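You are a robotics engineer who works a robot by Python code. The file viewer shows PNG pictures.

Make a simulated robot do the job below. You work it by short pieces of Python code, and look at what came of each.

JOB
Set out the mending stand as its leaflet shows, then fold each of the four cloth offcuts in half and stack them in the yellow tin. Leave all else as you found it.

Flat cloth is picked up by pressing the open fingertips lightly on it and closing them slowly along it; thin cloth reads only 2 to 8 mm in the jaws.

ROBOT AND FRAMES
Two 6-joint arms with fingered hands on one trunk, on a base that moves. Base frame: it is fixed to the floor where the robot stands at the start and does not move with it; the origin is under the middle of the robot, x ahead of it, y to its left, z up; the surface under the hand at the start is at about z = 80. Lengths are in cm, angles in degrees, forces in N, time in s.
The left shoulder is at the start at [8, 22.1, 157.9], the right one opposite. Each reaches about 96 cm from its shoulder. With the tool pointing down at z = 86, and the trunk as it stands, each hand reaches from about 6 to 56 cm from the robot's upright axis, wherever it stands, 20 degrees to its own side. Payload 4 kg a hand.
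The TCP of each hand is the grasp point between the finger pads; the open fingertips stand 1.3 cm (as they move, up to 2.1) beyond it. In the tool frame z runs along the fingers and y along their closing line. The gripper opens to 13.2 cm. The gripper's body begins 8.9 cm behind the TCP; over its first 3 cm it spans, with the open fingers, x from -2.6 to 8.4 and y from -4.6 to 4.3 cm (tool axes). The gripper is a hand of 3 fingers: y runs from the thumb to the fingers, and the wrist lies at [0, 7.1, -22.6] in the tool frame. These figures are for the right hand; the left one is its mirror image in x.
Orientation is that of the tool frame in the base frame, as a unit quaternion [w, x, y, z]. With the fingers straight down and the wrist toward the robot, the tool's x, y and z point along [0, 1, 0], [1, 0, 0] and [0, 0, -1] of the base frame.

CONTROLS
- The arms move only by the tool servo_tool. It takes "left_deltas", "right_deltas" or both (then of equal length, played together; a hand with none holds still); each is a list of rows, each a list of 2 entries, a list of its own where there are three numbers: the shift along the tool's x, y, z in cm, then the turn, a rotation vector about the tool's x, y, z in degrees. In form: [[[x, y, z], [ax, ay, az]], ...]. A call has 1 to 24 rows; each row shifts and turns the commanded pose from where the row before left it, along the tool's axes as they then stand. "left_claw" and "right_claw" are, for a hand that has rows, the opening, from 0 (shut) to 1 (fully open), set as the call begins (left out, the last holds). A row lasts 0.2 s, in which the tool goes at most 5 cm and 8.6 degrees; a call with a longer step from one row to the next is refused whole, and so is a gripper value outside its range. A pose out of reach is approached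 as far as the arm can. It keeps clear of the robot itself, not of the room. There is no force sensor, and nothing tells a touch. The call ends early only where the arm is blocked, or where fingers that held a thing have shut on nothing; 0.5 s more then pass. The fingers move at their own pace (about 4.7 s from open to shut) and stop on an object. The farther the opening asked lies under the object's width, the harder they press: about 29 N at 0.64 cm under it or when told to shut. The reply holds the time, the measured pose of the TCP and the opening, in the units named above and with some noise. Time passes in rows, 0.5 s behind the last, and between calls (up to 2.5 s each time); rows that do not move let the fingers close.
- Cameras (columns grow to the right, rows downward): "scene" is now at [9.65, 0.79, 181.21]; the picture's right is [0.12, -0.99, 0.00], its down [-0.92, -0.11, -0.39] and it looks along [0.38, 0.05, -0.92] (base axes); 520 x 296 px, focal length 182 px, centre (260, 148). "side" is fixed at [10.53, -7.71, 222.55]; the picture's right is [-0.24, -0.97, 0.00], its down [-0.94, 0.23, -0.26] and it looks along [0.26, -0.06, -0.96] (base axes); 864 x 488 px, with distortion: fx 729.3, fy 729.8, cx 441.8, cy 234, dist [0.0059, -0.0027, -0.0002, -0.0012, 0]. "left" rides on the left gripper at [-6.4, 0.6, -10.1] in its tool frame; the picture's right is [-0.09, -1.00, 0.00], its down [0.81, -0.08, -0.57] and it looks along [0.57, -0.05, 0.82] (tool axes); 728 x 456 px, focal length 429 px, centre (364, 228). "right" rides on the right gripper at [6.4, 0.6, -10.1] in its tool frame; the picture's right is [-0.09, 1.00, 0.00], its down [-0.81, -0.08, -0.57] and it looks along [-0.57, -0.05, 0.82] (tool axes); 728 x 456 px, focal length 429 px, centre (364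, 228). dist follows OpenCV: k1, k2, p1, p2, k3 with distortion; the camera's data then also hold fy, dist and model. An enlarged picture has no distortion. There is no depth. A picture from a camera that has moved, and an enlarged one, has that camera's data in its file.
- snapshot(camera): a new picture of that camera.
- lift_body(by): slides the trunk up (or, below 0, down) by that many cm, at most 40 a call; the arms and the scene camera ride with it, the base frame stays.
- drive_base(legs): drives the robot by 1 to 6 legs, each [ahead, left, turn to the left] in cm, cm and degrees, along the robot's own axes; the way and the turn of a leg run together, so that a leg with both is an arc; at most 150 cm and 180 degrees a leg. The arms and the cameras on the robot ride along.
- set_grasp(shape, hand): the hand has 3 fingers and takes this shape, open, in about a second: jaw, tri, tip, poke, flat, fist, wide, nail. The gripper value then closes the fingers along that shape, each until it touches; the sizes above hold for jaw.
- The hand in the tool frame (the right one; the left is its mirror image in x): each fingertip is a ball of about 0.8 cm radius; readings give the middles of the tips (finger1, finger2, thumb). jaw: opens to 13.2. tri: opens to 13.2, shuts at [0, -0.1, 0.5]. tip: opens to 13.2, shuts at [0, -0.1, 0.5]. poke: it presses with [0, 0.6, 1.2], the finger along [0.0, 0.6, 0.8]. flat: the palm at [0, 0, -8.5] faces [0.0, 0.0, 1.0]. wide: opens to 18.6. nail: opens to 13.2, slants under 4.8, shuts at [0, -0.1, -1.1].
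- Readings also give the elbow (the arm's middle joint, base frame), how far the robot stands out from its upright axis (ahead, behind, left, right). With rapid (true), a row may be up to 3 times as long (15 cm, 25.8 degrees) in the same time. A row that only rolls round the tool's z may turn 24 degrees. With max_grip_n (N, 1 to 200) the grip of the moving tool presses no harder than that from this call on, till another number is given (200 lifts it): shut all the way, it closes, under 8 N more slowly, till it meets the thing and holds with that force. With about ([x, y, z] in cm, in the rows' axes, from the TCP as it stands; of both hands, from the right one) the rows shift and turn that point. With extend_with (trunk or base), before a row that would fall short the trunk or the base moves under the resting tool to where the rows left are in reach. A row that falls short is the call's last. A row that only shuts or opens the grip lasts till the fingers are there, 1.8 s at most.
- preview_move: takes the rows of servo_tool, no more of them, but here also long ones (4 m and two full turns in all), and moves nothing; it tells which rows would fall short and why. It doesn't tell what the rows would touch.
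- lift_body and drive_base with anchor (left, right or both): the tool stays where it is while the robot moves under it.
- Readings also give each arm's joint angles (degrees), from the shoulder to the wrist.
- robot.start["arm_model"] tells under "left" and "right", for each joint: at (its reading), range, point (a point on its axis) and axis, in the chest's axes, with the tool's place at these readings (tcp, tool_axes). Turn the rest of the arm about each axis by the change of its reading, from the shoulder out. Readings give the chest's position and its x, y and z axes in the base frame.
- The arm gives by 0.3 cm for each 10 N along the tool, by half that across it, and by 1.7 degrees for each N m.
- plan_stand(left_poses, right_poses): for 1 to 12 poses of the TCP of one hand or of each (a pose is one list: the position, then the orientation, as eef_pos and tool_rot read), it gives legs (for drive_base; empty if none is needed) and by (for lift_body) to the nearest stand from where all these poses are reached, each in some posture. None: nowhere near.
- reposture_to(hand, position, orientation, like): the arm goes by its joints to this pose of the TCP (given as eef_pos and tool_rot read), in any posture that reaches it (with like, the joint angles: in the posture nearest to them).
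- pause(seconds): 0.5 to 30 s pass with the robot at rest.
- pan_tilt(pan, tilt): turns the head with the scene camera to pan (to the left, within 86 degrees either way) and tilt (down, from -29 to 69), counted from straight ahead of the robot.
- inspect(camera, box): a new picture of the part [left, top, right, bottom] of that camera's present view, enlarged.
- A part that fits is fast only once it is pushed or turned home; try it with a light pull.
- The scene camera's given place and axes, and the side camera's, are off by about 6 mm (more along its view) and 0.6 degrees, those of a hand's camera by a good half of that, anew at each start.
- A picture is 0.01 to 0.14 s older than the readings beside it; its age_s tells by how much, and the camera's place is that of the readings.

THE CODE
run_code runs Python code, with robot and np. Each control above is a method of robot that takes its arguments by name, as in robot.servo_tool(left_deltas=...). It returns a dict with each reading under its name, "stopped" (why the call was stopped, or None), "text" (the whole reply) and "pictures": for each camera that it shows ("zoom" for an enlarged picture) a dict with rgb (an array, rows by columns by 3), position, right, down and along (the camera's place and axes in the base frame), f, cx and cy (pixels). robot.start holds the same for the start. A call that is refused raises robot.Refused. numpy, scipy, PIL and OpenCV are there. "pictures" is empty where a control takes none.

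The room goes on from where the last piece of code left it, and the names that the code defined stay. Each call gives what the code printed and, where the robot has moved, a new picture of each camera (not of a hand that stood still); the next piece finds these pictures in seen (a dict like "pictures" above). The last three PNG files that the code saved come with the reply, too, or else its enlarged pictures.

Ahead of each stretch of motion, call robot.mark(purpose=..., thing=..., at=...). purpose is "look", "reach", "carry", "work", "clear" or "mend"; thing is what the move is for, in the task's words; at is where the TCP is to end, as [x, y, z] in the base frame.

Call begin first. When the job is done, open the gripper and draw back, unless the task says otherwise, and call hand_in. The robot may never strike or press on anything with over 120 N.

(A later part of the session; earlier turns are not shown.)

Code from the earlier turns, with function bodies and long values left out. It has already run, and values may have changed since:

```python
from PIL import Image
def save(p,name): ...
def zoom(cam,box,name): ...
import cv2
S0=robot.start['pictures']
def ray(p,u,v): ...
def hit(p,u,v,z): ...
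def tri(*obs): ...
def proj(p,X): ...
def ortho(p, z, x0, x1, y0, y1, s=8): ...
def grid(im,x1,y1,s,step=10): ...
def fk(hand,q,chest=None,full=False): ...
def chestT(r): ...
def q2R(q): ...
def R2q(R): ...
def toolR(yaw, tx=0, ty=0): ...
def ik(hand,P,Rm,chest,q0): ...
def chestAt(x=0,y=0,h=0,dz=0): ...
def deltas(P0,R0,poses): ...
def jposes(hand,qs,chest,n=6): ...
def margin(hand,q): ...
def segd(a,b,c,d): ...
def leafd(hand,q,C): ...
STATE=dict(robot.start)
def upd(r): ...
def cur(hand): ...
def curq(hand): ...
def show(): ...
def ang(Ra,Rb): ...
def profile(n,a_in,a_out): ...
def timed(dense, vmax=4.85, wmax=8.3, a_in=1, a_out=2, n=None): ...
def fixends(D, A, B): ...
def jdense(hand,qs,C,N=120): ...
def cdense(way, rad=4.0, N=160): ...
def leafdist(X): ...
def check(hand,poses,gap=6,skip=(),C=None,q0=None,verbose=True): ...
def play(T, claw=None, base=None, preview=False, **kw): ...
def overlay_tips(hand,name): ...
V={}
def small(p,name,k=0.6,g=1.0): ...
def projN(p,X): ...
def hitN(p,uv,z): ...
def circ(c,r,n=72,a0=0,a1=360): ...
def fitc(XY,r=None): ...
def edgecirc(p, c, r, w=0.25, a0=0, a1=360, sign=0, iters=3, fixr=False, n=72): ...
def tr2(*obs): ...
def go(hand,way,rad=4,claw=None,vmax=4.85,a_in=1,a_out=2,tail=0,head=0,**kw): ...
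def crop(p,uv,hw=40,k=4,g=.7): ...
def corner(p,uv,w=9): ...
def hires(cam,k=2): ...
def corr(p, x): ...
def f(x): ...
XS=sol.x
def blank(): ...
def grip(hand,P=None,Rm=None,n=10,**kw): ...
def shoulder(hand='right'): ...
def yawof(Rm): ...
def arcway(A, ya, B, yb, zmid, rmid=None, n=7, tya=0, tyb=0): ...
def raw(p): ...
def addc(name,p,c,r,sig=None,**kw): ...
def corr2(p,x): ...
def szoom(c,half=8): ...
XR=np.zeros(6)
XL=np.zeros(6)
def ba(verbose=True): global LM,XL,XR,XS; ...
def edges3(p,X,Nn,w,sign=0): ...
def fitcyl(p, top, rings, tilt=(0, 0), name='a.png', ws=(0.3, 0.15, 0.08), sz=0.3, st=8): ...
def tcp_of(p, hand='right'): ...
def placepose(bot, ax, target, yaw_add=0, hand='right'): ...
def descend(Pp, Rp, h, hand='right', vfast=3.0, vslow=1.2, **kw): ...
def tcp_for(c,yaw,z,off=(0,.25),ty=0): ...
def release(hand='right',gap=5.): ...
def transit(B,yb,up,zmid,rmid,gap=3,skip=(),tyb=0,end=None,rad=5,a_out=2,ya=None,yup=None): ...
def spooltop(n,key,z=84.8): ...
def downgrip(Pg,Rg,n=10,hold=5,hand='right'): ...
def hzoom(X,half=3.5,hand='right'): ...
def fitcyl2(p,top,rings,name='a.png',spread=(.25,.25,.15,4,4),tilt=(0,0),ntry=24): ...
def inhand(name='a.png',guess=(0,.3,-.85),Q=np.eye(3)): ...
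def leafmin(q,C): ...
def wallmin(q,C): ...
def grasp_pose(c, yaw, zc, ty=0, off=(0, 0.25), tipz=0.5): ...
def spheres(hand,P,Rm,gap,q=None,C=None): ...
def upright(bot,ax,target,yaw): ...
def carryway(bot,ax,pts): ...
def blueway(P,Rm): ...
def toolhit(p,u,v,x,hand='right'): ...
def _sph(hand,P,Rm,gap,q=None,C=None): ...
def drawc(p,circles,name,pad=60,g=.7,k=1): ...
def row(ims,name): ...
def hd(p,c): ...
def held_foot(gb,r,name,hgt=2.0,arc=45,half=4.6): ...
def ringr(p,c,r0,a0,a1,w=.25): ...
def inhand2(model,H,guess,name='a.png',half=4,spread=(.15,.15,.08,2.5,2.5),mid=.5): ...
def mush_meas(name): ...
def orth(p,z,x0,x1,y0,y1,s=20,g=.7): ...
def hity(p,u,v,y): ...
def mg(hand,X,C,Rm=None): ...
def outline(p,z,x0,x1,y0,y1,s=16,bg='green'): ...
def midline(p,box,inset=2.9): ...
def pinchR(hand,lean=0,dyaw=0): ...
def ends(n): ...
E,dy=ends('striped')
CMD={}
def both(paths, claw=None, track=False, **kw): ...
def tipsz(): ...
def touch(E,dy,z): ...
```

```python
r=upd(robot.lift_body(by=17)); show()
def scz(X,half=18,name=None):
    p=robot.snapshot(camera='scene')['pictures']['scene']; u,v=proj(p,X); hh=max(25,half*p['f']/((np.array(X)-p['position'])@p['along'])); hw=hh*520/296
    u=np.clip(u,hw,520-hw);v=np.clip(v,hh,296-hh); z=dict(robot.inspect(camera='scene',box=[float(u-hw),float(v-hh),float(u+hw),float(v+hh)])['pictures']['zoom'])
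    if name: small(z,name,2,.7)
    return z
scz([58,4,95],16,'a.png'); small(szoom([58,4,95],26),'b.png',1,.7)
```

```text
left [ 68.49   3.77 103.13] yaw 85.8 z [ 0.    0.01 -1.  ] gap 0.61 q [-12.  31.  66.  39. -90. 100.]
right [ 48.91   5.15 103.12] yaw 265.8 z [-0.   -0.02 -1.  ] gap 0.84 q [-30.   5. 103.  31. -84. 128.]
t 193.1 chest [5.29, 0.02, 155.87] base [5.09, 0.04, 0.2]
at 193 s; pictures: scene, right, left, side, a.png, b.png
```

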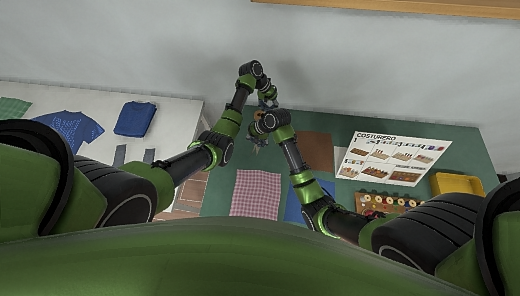

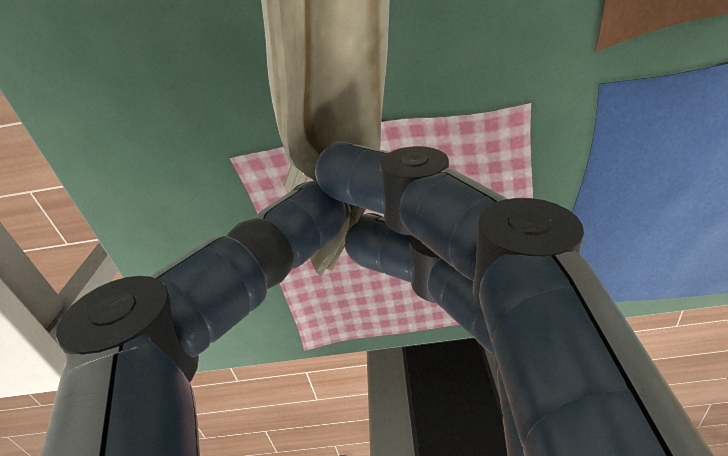

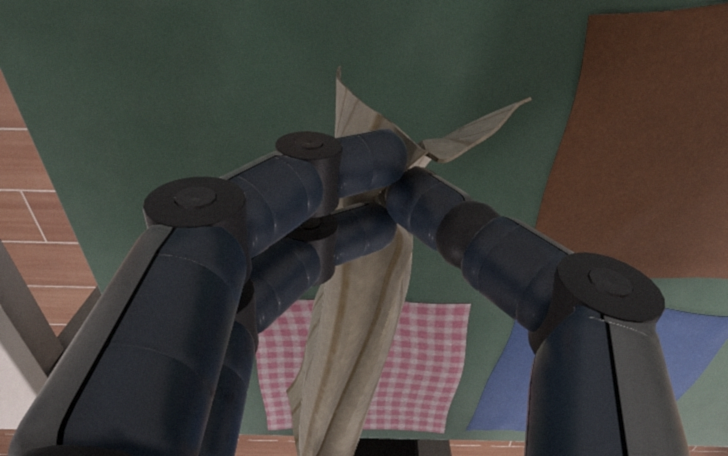

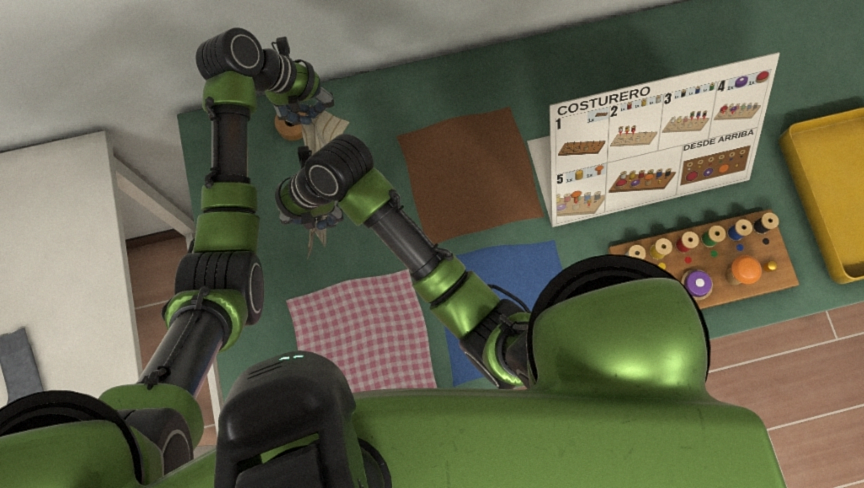

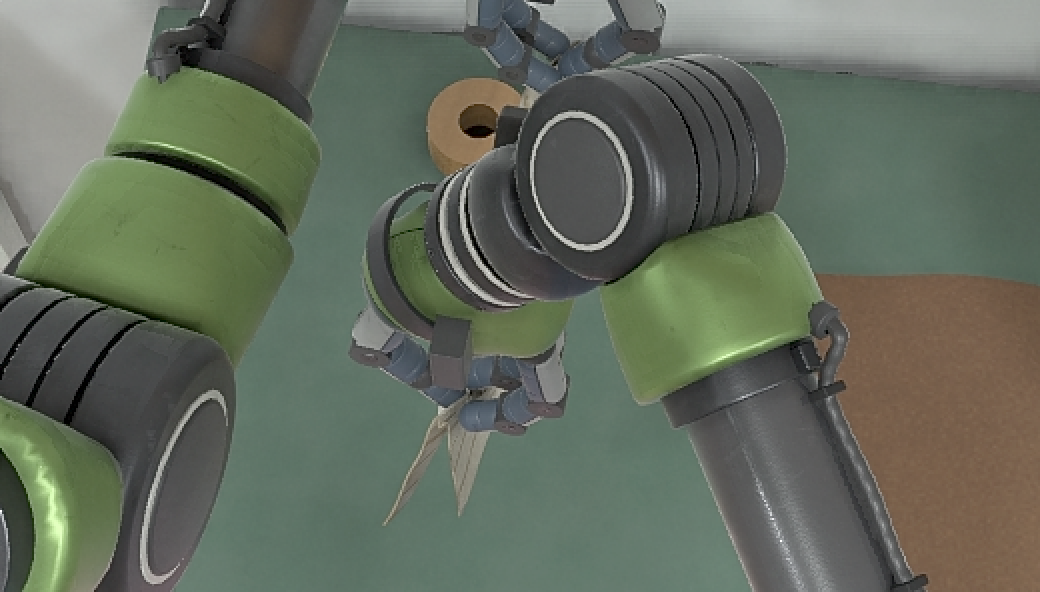

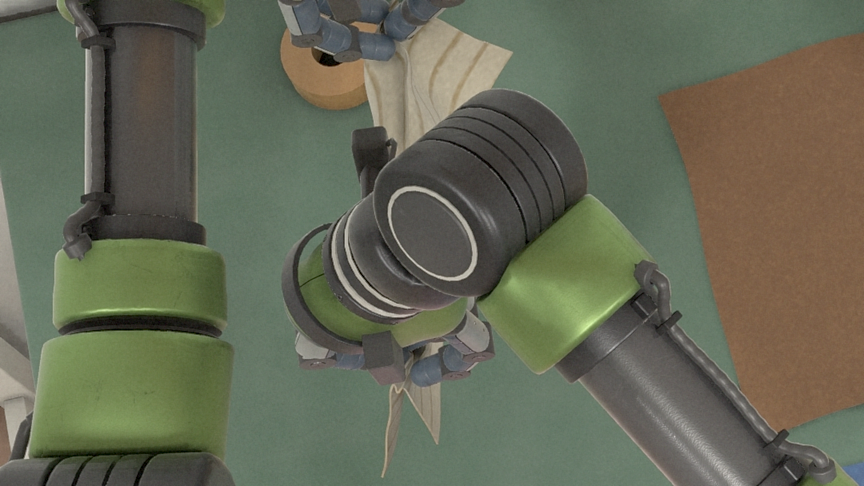

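```python
zc=scz([58,4,95],16); zs_=szoom([58,4,95],26); pl=seen['left']; pr=seen['right']
print('near left',tr2((zc,(385/2,525/2)),(zs_,(383,478))),'near right',tr2((zc,(460/2,516/2)),(zs_,(438,444))))
print('far right',tr2((pl,(531,98)),(zs_,(513,52))),'far left',hit(pl,339,67,92.5))
for by,bx,dz in((-90,2,-2),(-93,2,-2),(-93,0,0)):
    C=chestAt(bx,by,0,dz); print(by,bx,dz,[((y,z),mg('right',(25.3,y,z),C),mg('left',(45,y,z),C)) for y,z in((-102,103),(-112,100),(-118,96),(-119,92),(-110,89),(-102,84.5),(-97,82))])
blank()
```

```text
near left (array([45.9 , 10.07, 90.02]), [0.13, 0.13]) near right (array([47.07,  6.28, 89.91]), [0.34, 0.34])
far right (array([69.06, -3.36, 94.59]), [0.13, 0.13]) far left [69.7   5.03 92.5 ]
-90 2 -2 [((-102, 103), 11, 34), ((-112, 100), 5, 39), ((-118, 96), 0, 41), ((-119, 92), 2, 39), ((-110, 89), 23, 52), ((-102, 84.5), 36, 58), ((-97, 82), 40, 58)]
-93 2 -2 [((-102, 103), 12, 32), ((-112, 100), 12, 40), ((-118, 96), 4, 42), ((-119, 92), 7, 47), ((-110, 89), 30, 53), ((-102, 84.5), 37, 59), ((-97, 82), 42, 58)]
-93 0 0 [((-102, 103), 17, 35), ((-112, 100), 14, 44), ((-118, 96), 7, 47), ((-119, 92), 11, 37), ((-110, 89), 31, 52), ((-102, 84.5), 41, 52), ((-97, 82), 46, 51)]
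at 194 s; pictures: a.png
```

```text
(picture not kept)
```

```python
def pairpose(xc,y,z,d,dyaw=0,lean=0):
    u=np.array([np.cos(np.radians(dyaw)),np.sin(np.radians(dyaw)),0]); c=np.array([xc,y,z],float)
    return {'right':(c-u*d/2,pinchR('right',lean,dyaw)),'left':(c+u*d/2,pinchR('left',lean,dyaw))}
def pairpath(ws,d,rad=5,N=200,**kw):
    D={h:cdense([cur(h)]+[pairpose(*w[:3],d,*w[3:])[h] for w in ws],rad,N) for h in('right','left')}
    return timed(D,**kw)
def span(): return float(np.linalg.norm(cur('left')[0]-cur('right')[0]))
dd=span(); print(dd)
C=chestAt(0,0,0,-2); print([(y,mg('right',(24,y,106.5),C),mg('left',(43.7,y,106.5),C)) for y in(4,0,-4,-8,-11)])
T=pairpath([(5+33.9,-3,106.5)],dd,vmax=3.5,a_in=2,a_out=2)
for h in T: check(h,T[h],gap=1)
rr=play(T,preview=True); blank()
```

```text
19.628573559991565
[(4, 16, 17), (0, 12, 20), (-4, 9, 24), (-8, 7, 27), (-11, 7, 29)]
right 9 rows; joint margin (np.float64(10.4), 8, [-37.0, -25.0, 137.0, 30.0, -86.0, 132.0]) max step 6 end q [-37. -25. 137.  30. -86. 132.] near: {}
left 9 rows; joint margin (np.float64(21.5), 5, [-21.0, 12.0, 98.0, 36.0, -94.0, 118.0]) max step 7 end q [-27.   6. 108.  34. -93. 125.] near: {}
['every row is in reach']
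at 194 s; pictures: scene, side, a.png
```

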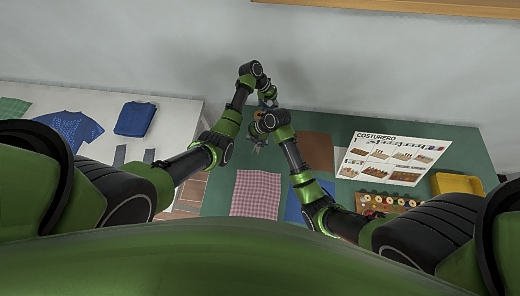

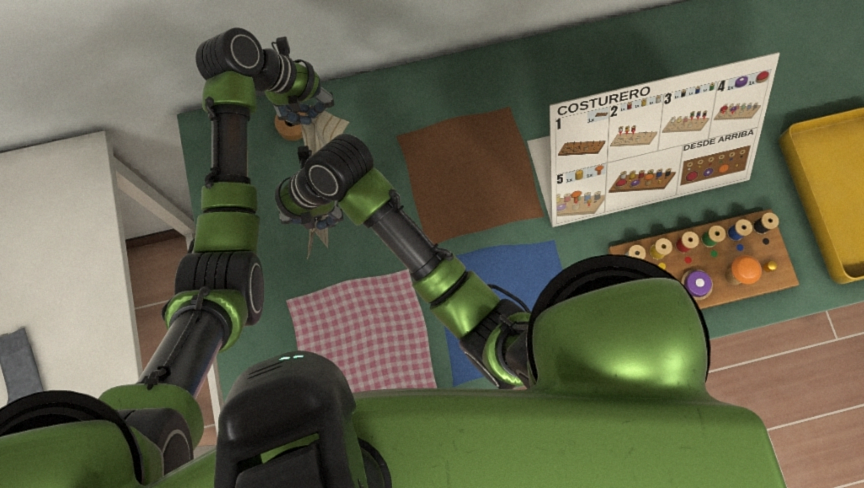

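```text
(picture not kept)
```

```python
robot.mark(purpose='carry',thing='striped cloth offcut',at=[25.3,-96,82.6])
dd=19.5; T=pairpath([(5+33.8,-5,106.5)],dd,vmax=3.5,a_in=2,a_out=2); r=play(T); show(); print(span())
if not r['stopped']:
    r=upd(robot.drive_base(legs=[[-5,-15,0],[0,-78,0]])); show()
    V['c5']=hires('scene',3); small(V['c5'],'a.png',1,.7)
```

```text
left [ 48.69  -5.11 106.66] yaw 90.1 z [ 0.    0.02 -1.  ] gap 0.61 q [-30.   7. 107.  33. -91. 128.]
right [ 29.1   -5.15 106.58] yaw 270.2 z [ 0.   -0.01 -1.  ] gap 0.84 q [-32. -28. 138.  32. -87. 127.]
t 196.2 chest [5.09, -0.08, 155.87] base [5.09, 0.04, 0.2]
19.590204184744984
left [ 43.27 -96.86 106.7 ] yaw 89.8 z [ 0.    0.02 -1.  ] gap 0.61 q [-30.   7. 107.  33. -92. 128.]
right [ 23.72 -96.78 106.62] yaw 269.9 z [-0.   -0.01 -1.  ] gap 0.84 q [-32. -28. 138.  32. -87. 128.]
t 201.6 chest [-0.25, -91.72, 155.87] base [-0.7, -91.65, -0.2]
at 202 s; pictures: scene, right, left, side, a.png
```

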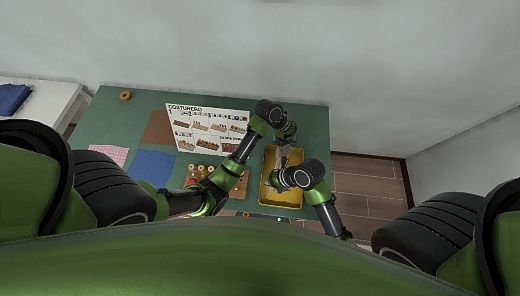

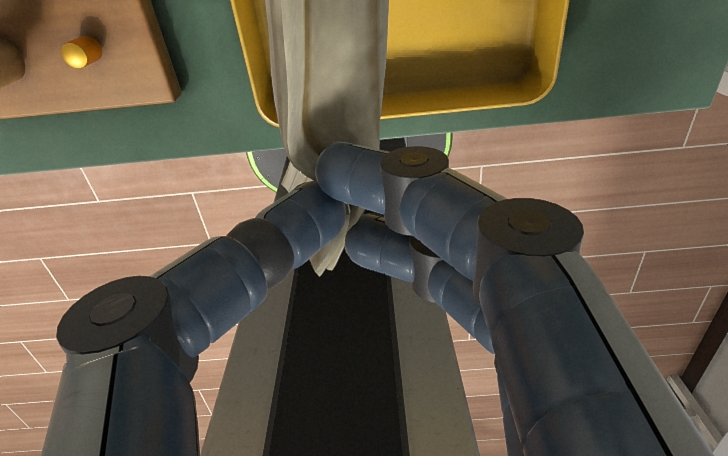

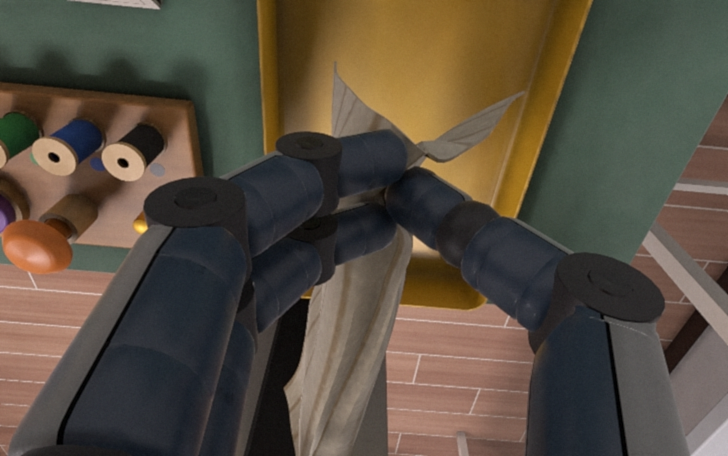

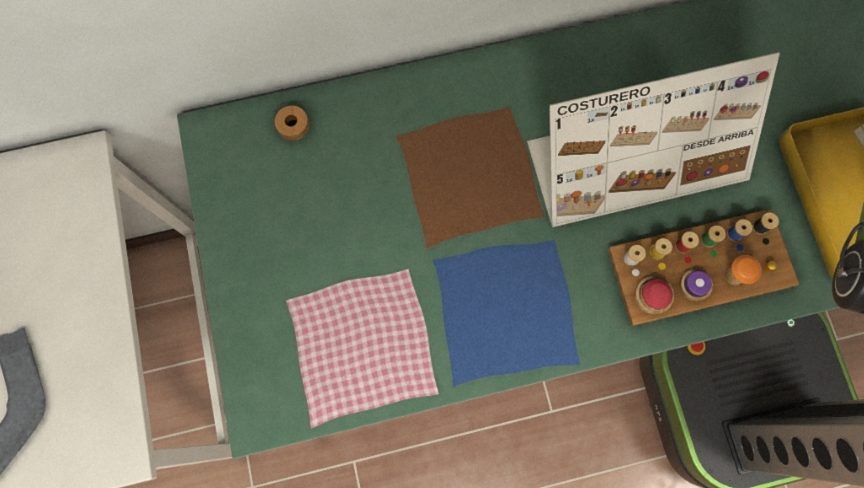

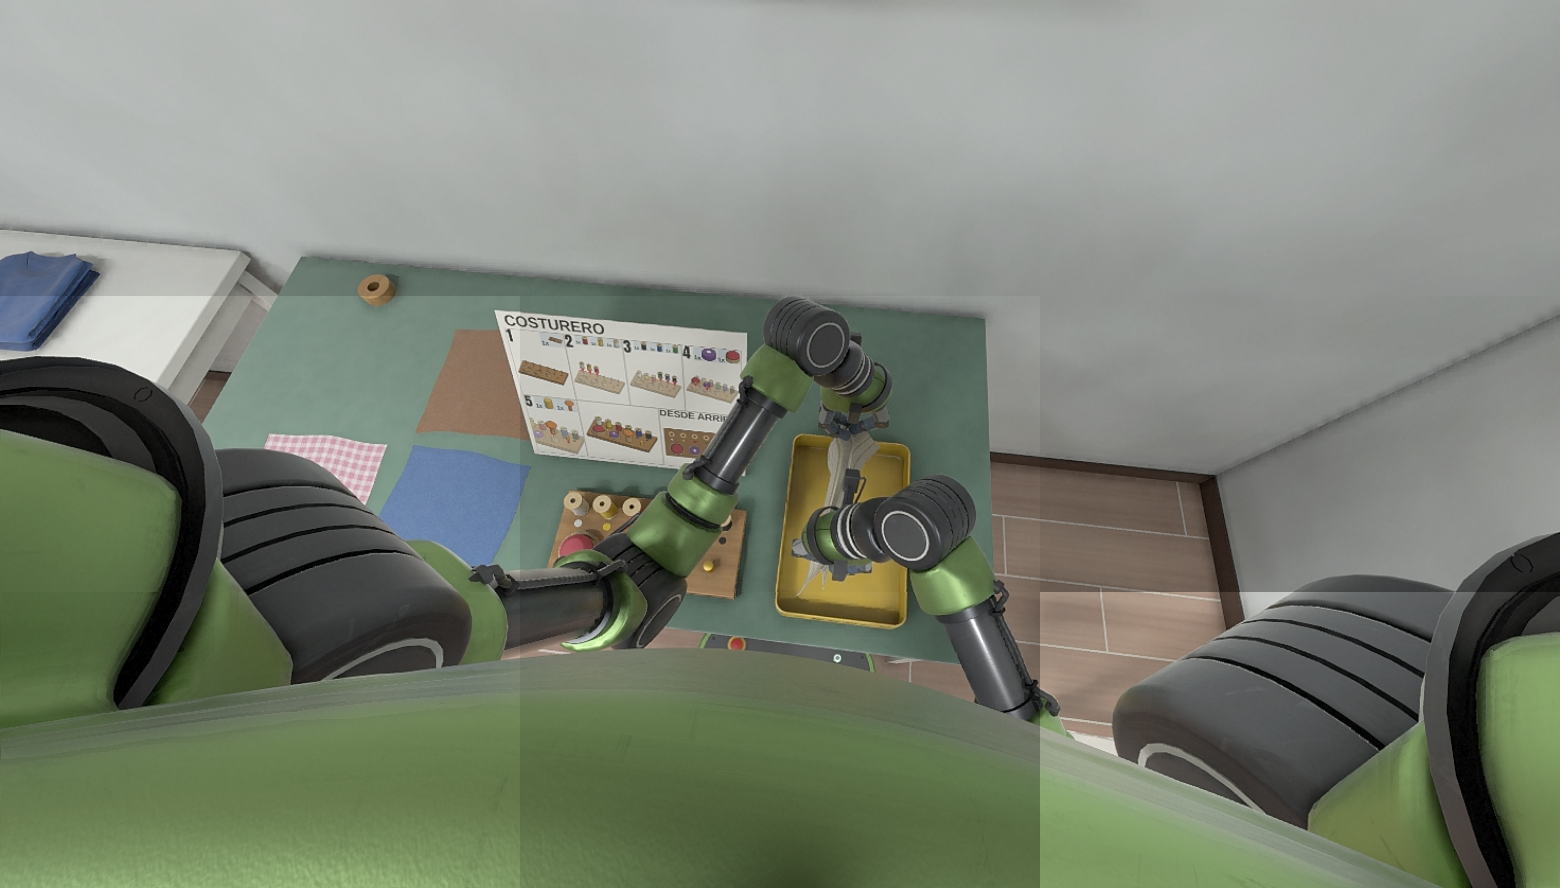

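```python
V['r24']=hires('right',2); p=corr2(V['r24'],XR)
print('thimble',edgecirc(p,[24.67,-76.4,84.35],.843,w=.4)[:2])
sd=corr(S0['side'],XS); st_=szoom([45,-95,83],14)
for z in(84.5,85,85.5,86): print(z,'right cam: left rim',hit(p,2*241,2*50,z),'right rim',hit(p,2*564,2*40,z),'near rim',hit(p,2*450,2*112,z),'| side left rim',hit(sd,812,200,z))
Image.fromarray(grid(orth(p,85.2,14,32,-116,-72,24),32,-72,24,2)).save('a.png')
Image.fromarray(grid(orth(corr2(V['s1'],XS),85.2,14,56,-108,-82,20),56,-82,20,2)).save('b.png')
Image.fromarray(grid(orth(V['c5'],85.2,14,56,-116,-70,20),56,-70,20,2)).save('c.png')
```

```text
thimble (array([ 24.64, -76.29,  84.35]), np.float64(0.8478805921049644))
84.5 right cam: left rim [ 23.88 -88.27  84.5 ] right rim [  22.29 -111.06   84.5 ] near rim [  17.84 -103.12   84.5 ] | side left rim [ 35.29 -88.42  84.5 ]
85 right cam: left rim [ 23.98 -88.4   85.  ] right rim [  22.41 -110.84   85.  ] near rim [  18.03 -103.02   85.  ] | side left rim [ 35.2  -88.13  85.  ]
85.5 right cam: left rim [ 24.08 -88.54  85.5 ] right rim [  22.53 -110.62   85.5 ] near rim [  18.23 -102.93   85.5 ] | side left rim [ 35.11 -87.84  85.5 ]
86 right cam: left rim [ 24.18 -88.68  86.  ] right rim [  22.66 -110.4    86.  ] near rim [  18.42 -102.83   86.  ] | side left rim [ 35.02 -87.54  86.  ]
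at 203 s; pictures: a.png, b.png, c.png
```

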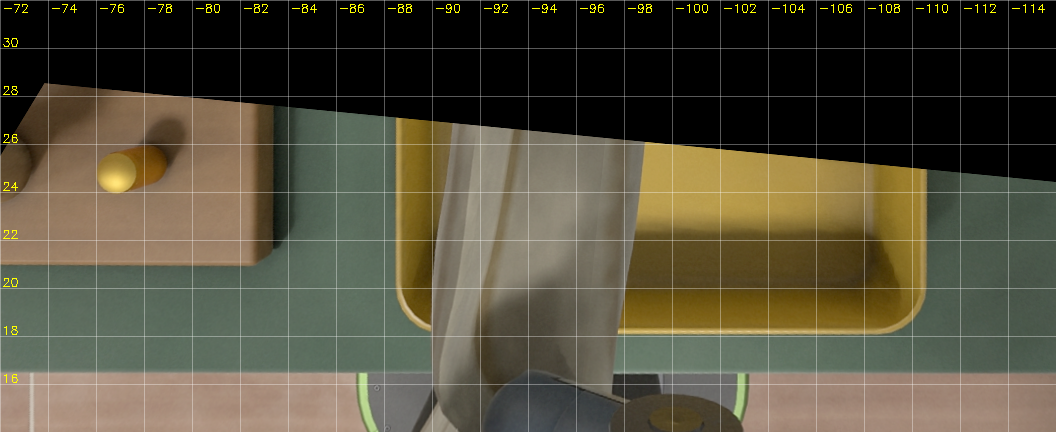

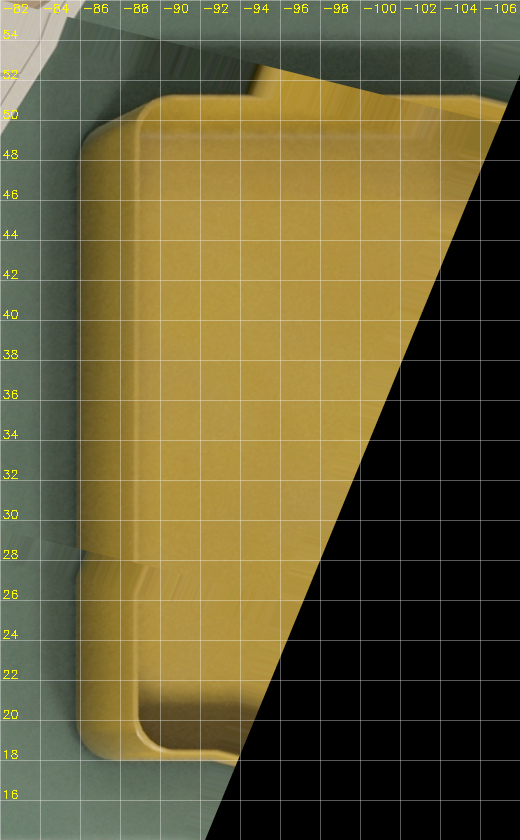

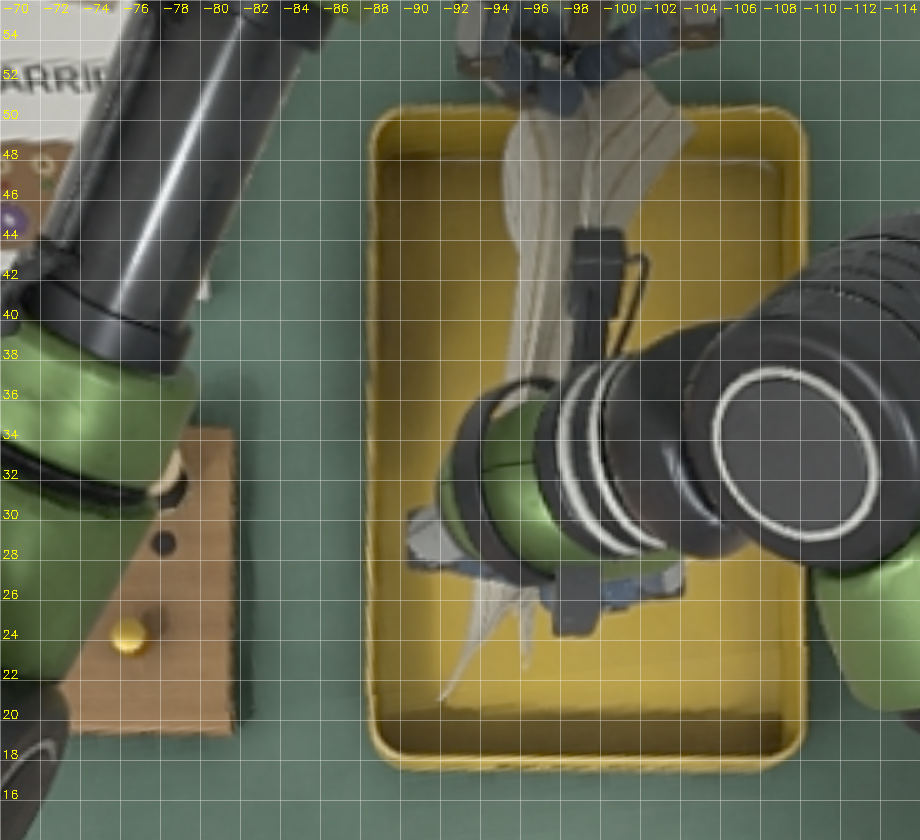

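```python
XC=34.7
ws=[(XC,-113,104,0,-8),(XC,-117.5,98.5,0,-14),(XC,-116,94.3,0,-14),(XC,-109.5,90.6,0,-12),(XC,-102,85.6,0,-8),(XC,-96.3,82.7,0,-3)]
T=pairpath(ws,dd,rad=[6,3,3,4,4],vmax=2.5)
for h in T: check(h,T[h],gap=1)
print(np.array([p[0] for p in T['right']])[:,1:].T.round(1)); rr=play(T,preview=True); blank()
```

```text
right 22 rows; joint margin (np.float64(8.5), 2, [-18.0, -31.0, 139.0, 34.0, -95.0, 115.0]) max step 6 end q [-34. -21.  94.  36. -56. 108.] near: {'table': (1.3, 'tip', 21)}
left 22 rows; joint margin (np.float64(25.0), 0, [-31.0, 8.0, 105.0, 33.0, -90.0, 128.0]) max step 5 end q [-27.  10.  61.  45. -58.  97.] near: {'table': (1.3, 'tip', 21)}
[[ -98.  -100.4 -102.8 -105.2 -107.6 -109.9 -112.2 -114.3 -115.9 -116.9 -116.5 -115.1 -113.  -110.9 -108.9 -106.8 -104.8 -102.7 -100.6  -98.5  -97.
   -96.3]
 [ 106.4  106.   105.7  105.3  104.9  104.3  103.5  102.2  100.4   98.3   95.9   94.    92.6   91.4   90.1   88.8   87.5   86.2   84.9   83.8   83.1
    82.7]]
['every row is in reach']
at 203 s; pictures: scene, side, a.png
```

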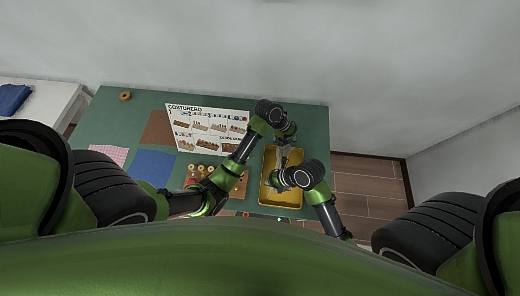

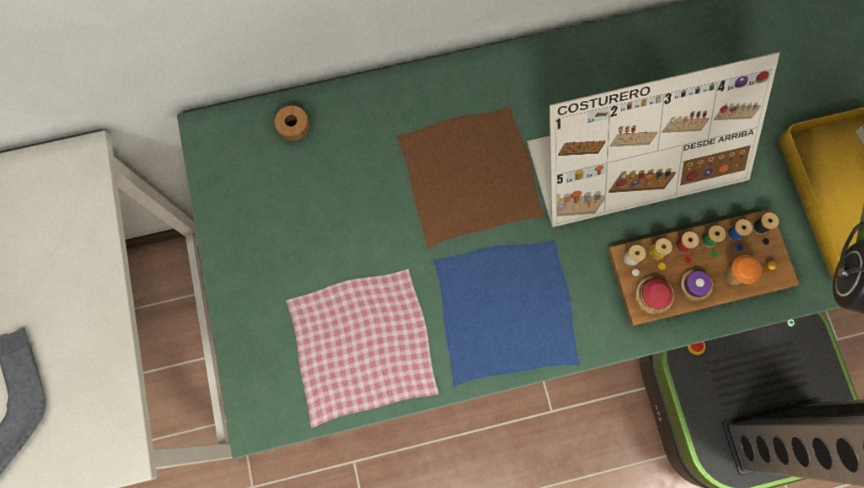

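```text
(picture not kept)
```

```python
T=pairpath([(XC,-114,104,0,-8),(XC,-117.5,99,0,-14),(XC,-116.5,95,0,-14)],dd,rad=[6,3],vmax=3.2,a_in=2,a_out=2); r=play(T); show(); print(span())
scz([34,-112,90],20,'a.png');
```

```text
left [  44.44 -116.36   94.99] yaw 90.4 z [-0.   -0.22 -0.97] gap 0.61 q [-44.  21.  64.  46. -53. 116.]
right [  24.97 -116.43   94.99] yaw 269.7 z [ 0.   -0.26 -0.97] gap 0.8 q [ 12. -32. 123.  24. -96.  79.]
t 205.4 chest [-0.22, -91.46, 155.87] base [-0.69, -91.6, -0.2]
19.470125834210727
at 205 s; pictures: scene, right, left, side, a.png
```

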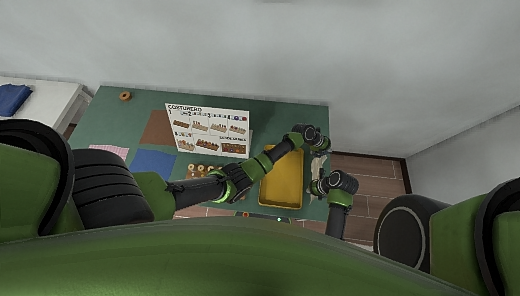

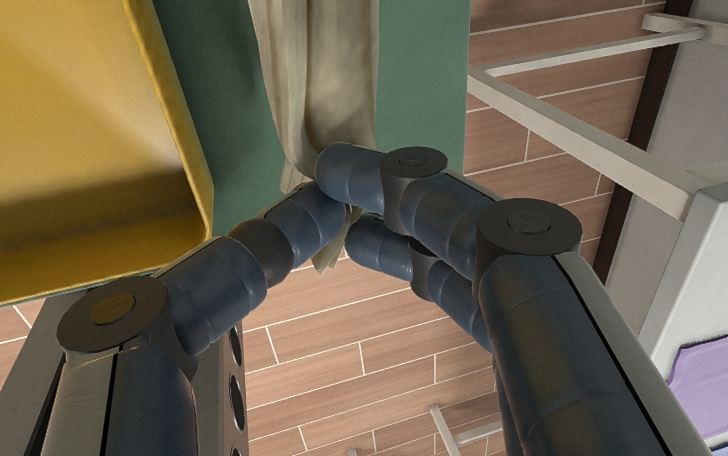

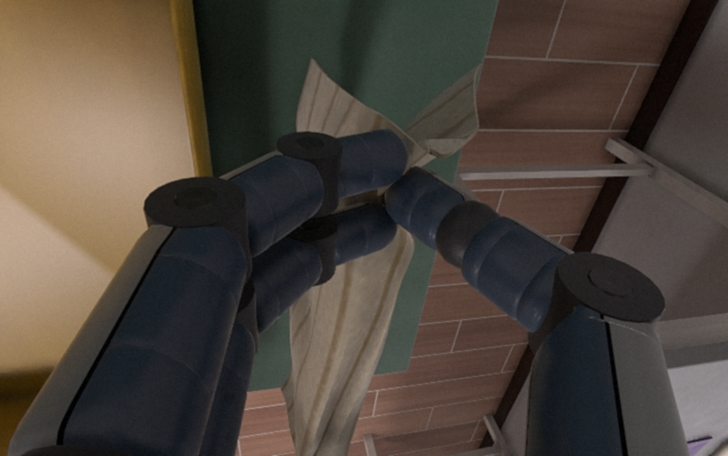

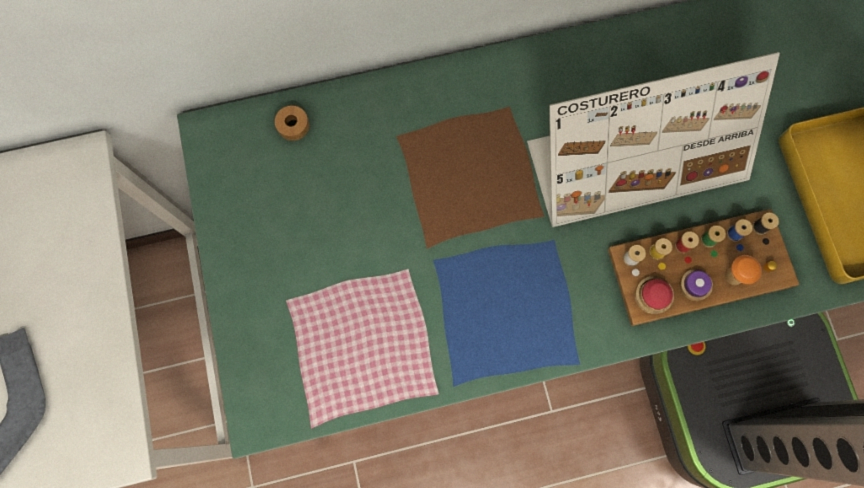

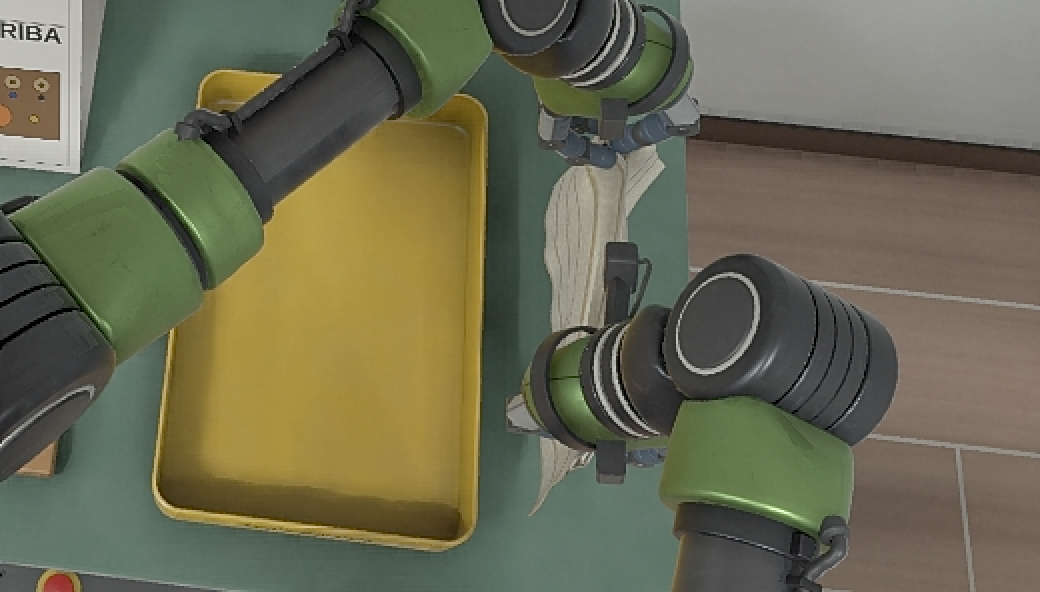

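```python
robot.mark(purpose='work',thing='striped cloth offcut',at=[25,-96.5,82.8])
T=pairpath([(XC,-109.5,90.6,0,-12),(XC,-102,85.6,0,-8),(XC,-96.8,82.9,0,-4)],dd,rad=[4,4],vmax=1.8,a_in=1,a_out=2); r=play(T); show(); print(span())
scz([34,-100,84],20,'a.png');
```

```text
left [ 44.53 -96.82  82.89] yaw 89.5 z [-0.   -0.06 -1.  ] gap 0.61 q [-27.  10.  61.  46. -58.  96.]
right [ 24.89 -96.68  82.97] yaw 270.0 z [-0.   -0.09 -1.  ] gap 0.8 q [-34. -22.  95.  35. -57. 109.]
t 209.0 chest [-0.22, -91.38, 155.87] base [-0.7, -91.6, -0.2]
19.64066190330662
at 209 s; pictures: scene, right, left, side, a.png
```

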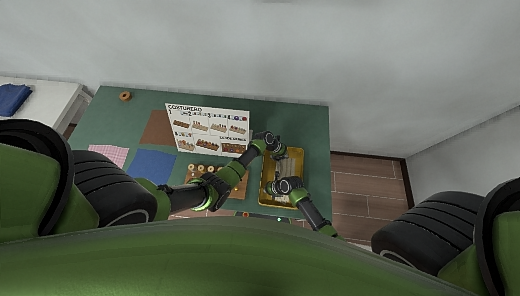

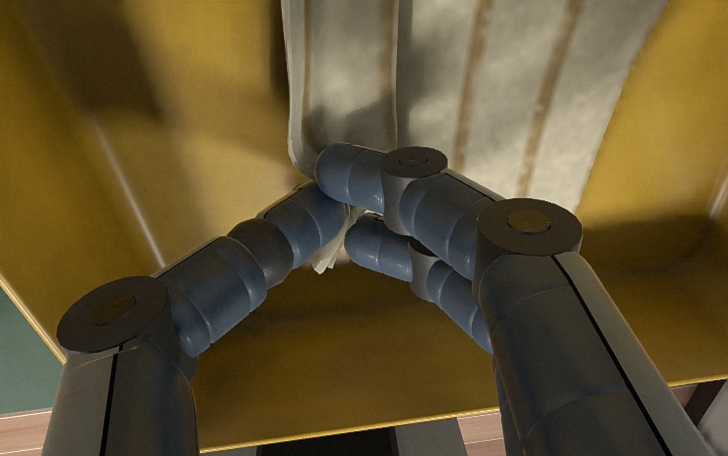

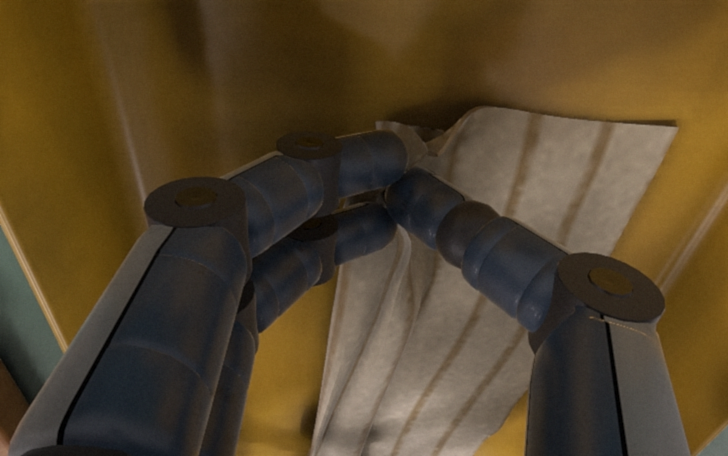

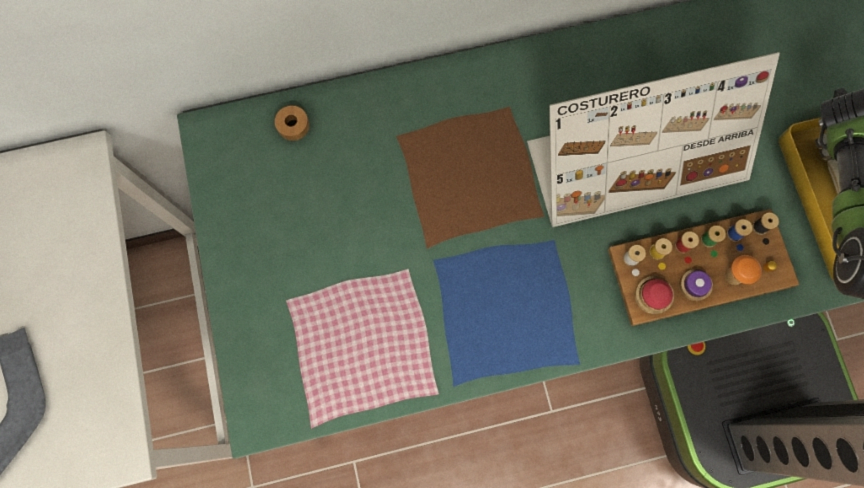

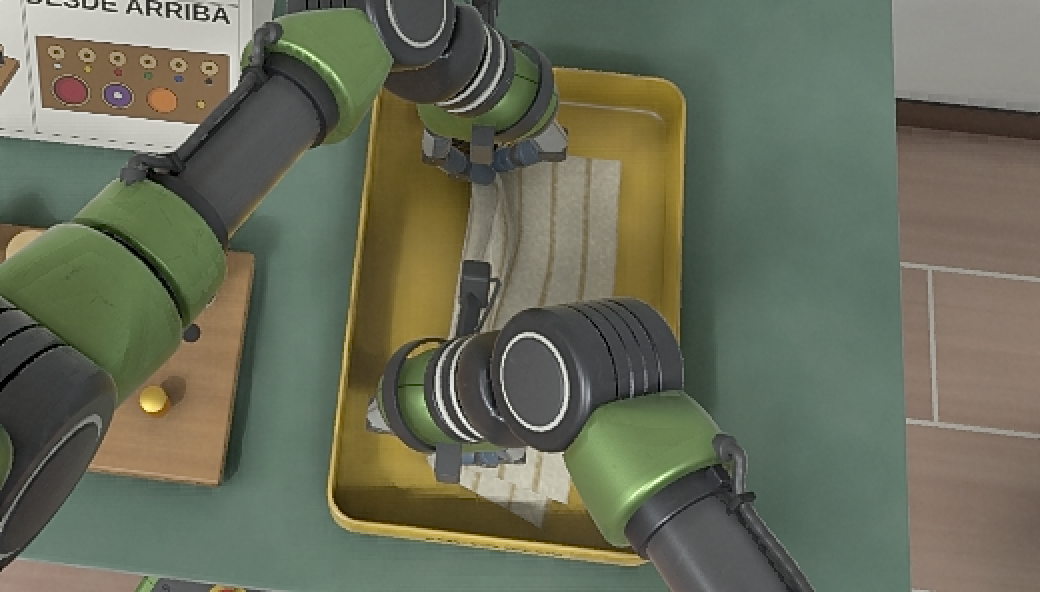

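```python
robot.mark(purpose='clear',thing='striped cloth offcut',at=[25,-96.5,92])
r=both({h:[cur(h)]*6 for h in('left','right')},claw={'left':3.4/13.2,'right':3.4/13.2}); show()
V['r25']=hires('right',2); V['l25']=hires('left',2); row([cv2.resize(np.clip(255*(V[k]['rgb']/255.)**.7,0,255).astype(np.uint8),None,fx=.5,fy=.5) for k in('r25','l25')],'b.png')
T=pairpath([(XC,-96.5,88,0,-2),(XC,-94,95,0,0)],dd,rad=[3],vmax=3.,a_in=2,a_out=1); r=play(T,claw={'left':4.5/13.2,'right':4.5/13.2}); show()
scz([34,-100,84],20,'a.png');
```

```text
left [ 44.57 -96.79  82.87] yaw 89.5 z [-0.   -0.06 -1.  ] gap 3.38 q [-27.  10.  61.  46. -58.  96.]
right [ 24.84 -96.68  82.96] yaw 270.0 z [-0.   -0.09 -1.  ] gap 3.46 q [-34. -22.  95.  35. -57. 109.]
t 211.0 chest [-0.23, -91.38, 155.87] base [-0.69, -91.6, -0.2]
left [ 44.38 -94.04  95.01] yaw 90.2 z [-0.    0.02 -1.  ] gap 4.45 q [-26.   4.  91.  35. -78. 114.]
right [ 24.94 -93.98  94.96] yaw 270.0 z [-0.   -0.02 -1.  ] gap 4.41 q [-37. -25. 117.  32. -70. 121.]
t 212.8 chest [-0.23, -91.37, 155.87] base [-0.69, -91.6, -0.2]
at 213 s; pictures: scene, right, left, side, b.png, a.png
```

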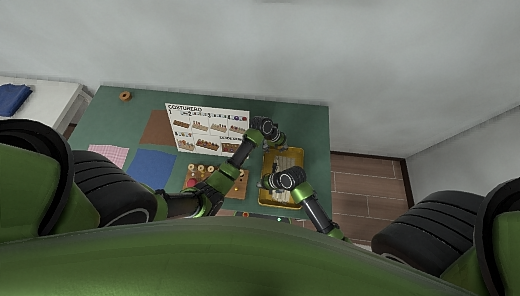

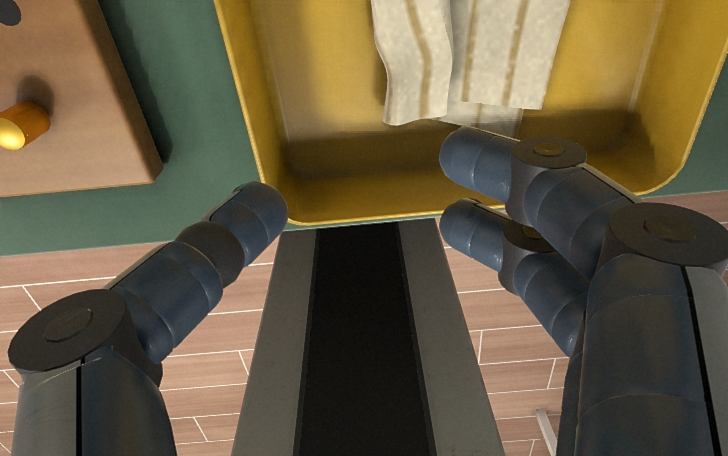

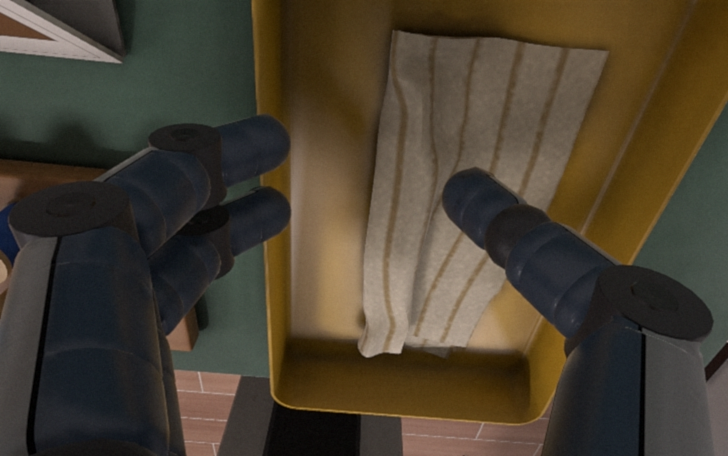

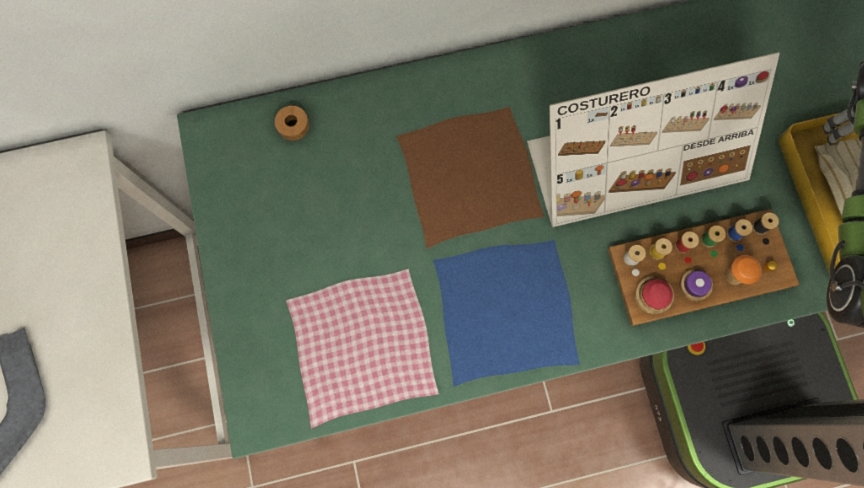

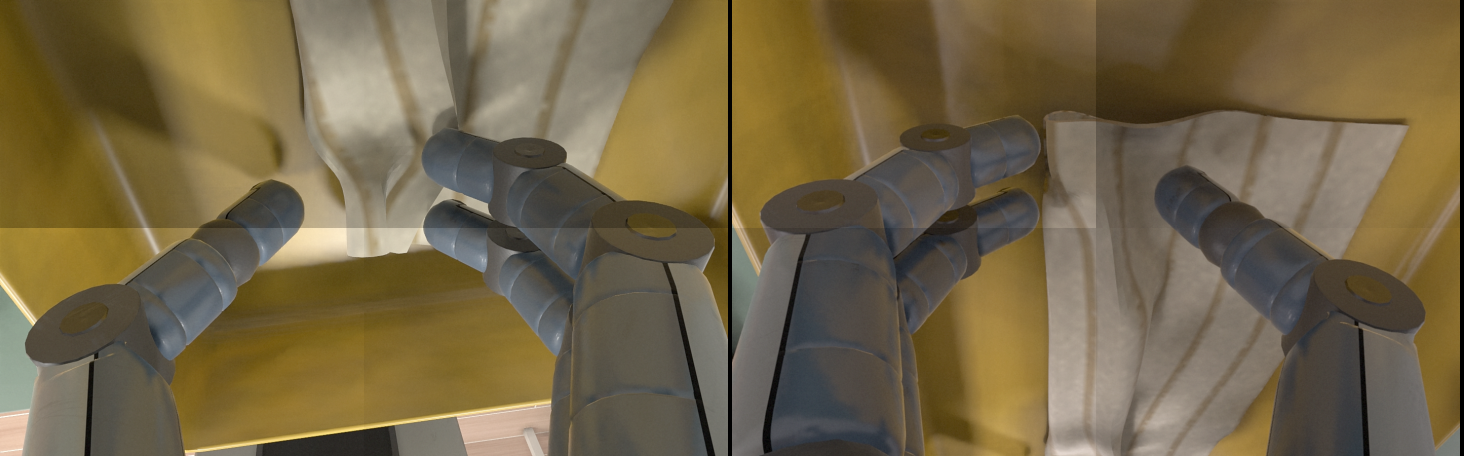

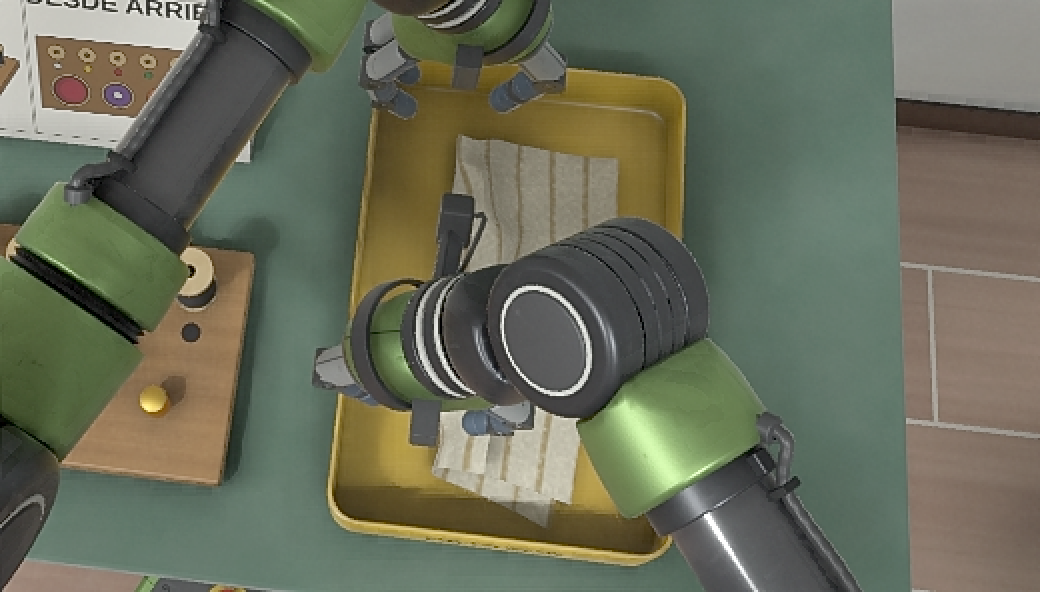

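```python
def tinview(name='a.png',z=80.7):
    Ls=hires('left',3); Rs=hires('right',3); zc=scz([34,-100,82],19)
    ims=[grid(orth(q,z,17,52,-111.5,-88,22,.65),52,-88,22,5) for q in(corr(Ls,XL),corr(Rs,XR),zc)]; row(ims,name); return Ls,Rs,zc
V['l26'],V['r26'],V['c26']=tinview()
small(hzoom([23,-100,81],7),'b.png',1.6,.8); small(hzoom([30,-99,81],12,'left'),'c.png',1.6,.6)
```

```text
at 213 s; pictures: a.png, b.png, c.png
```

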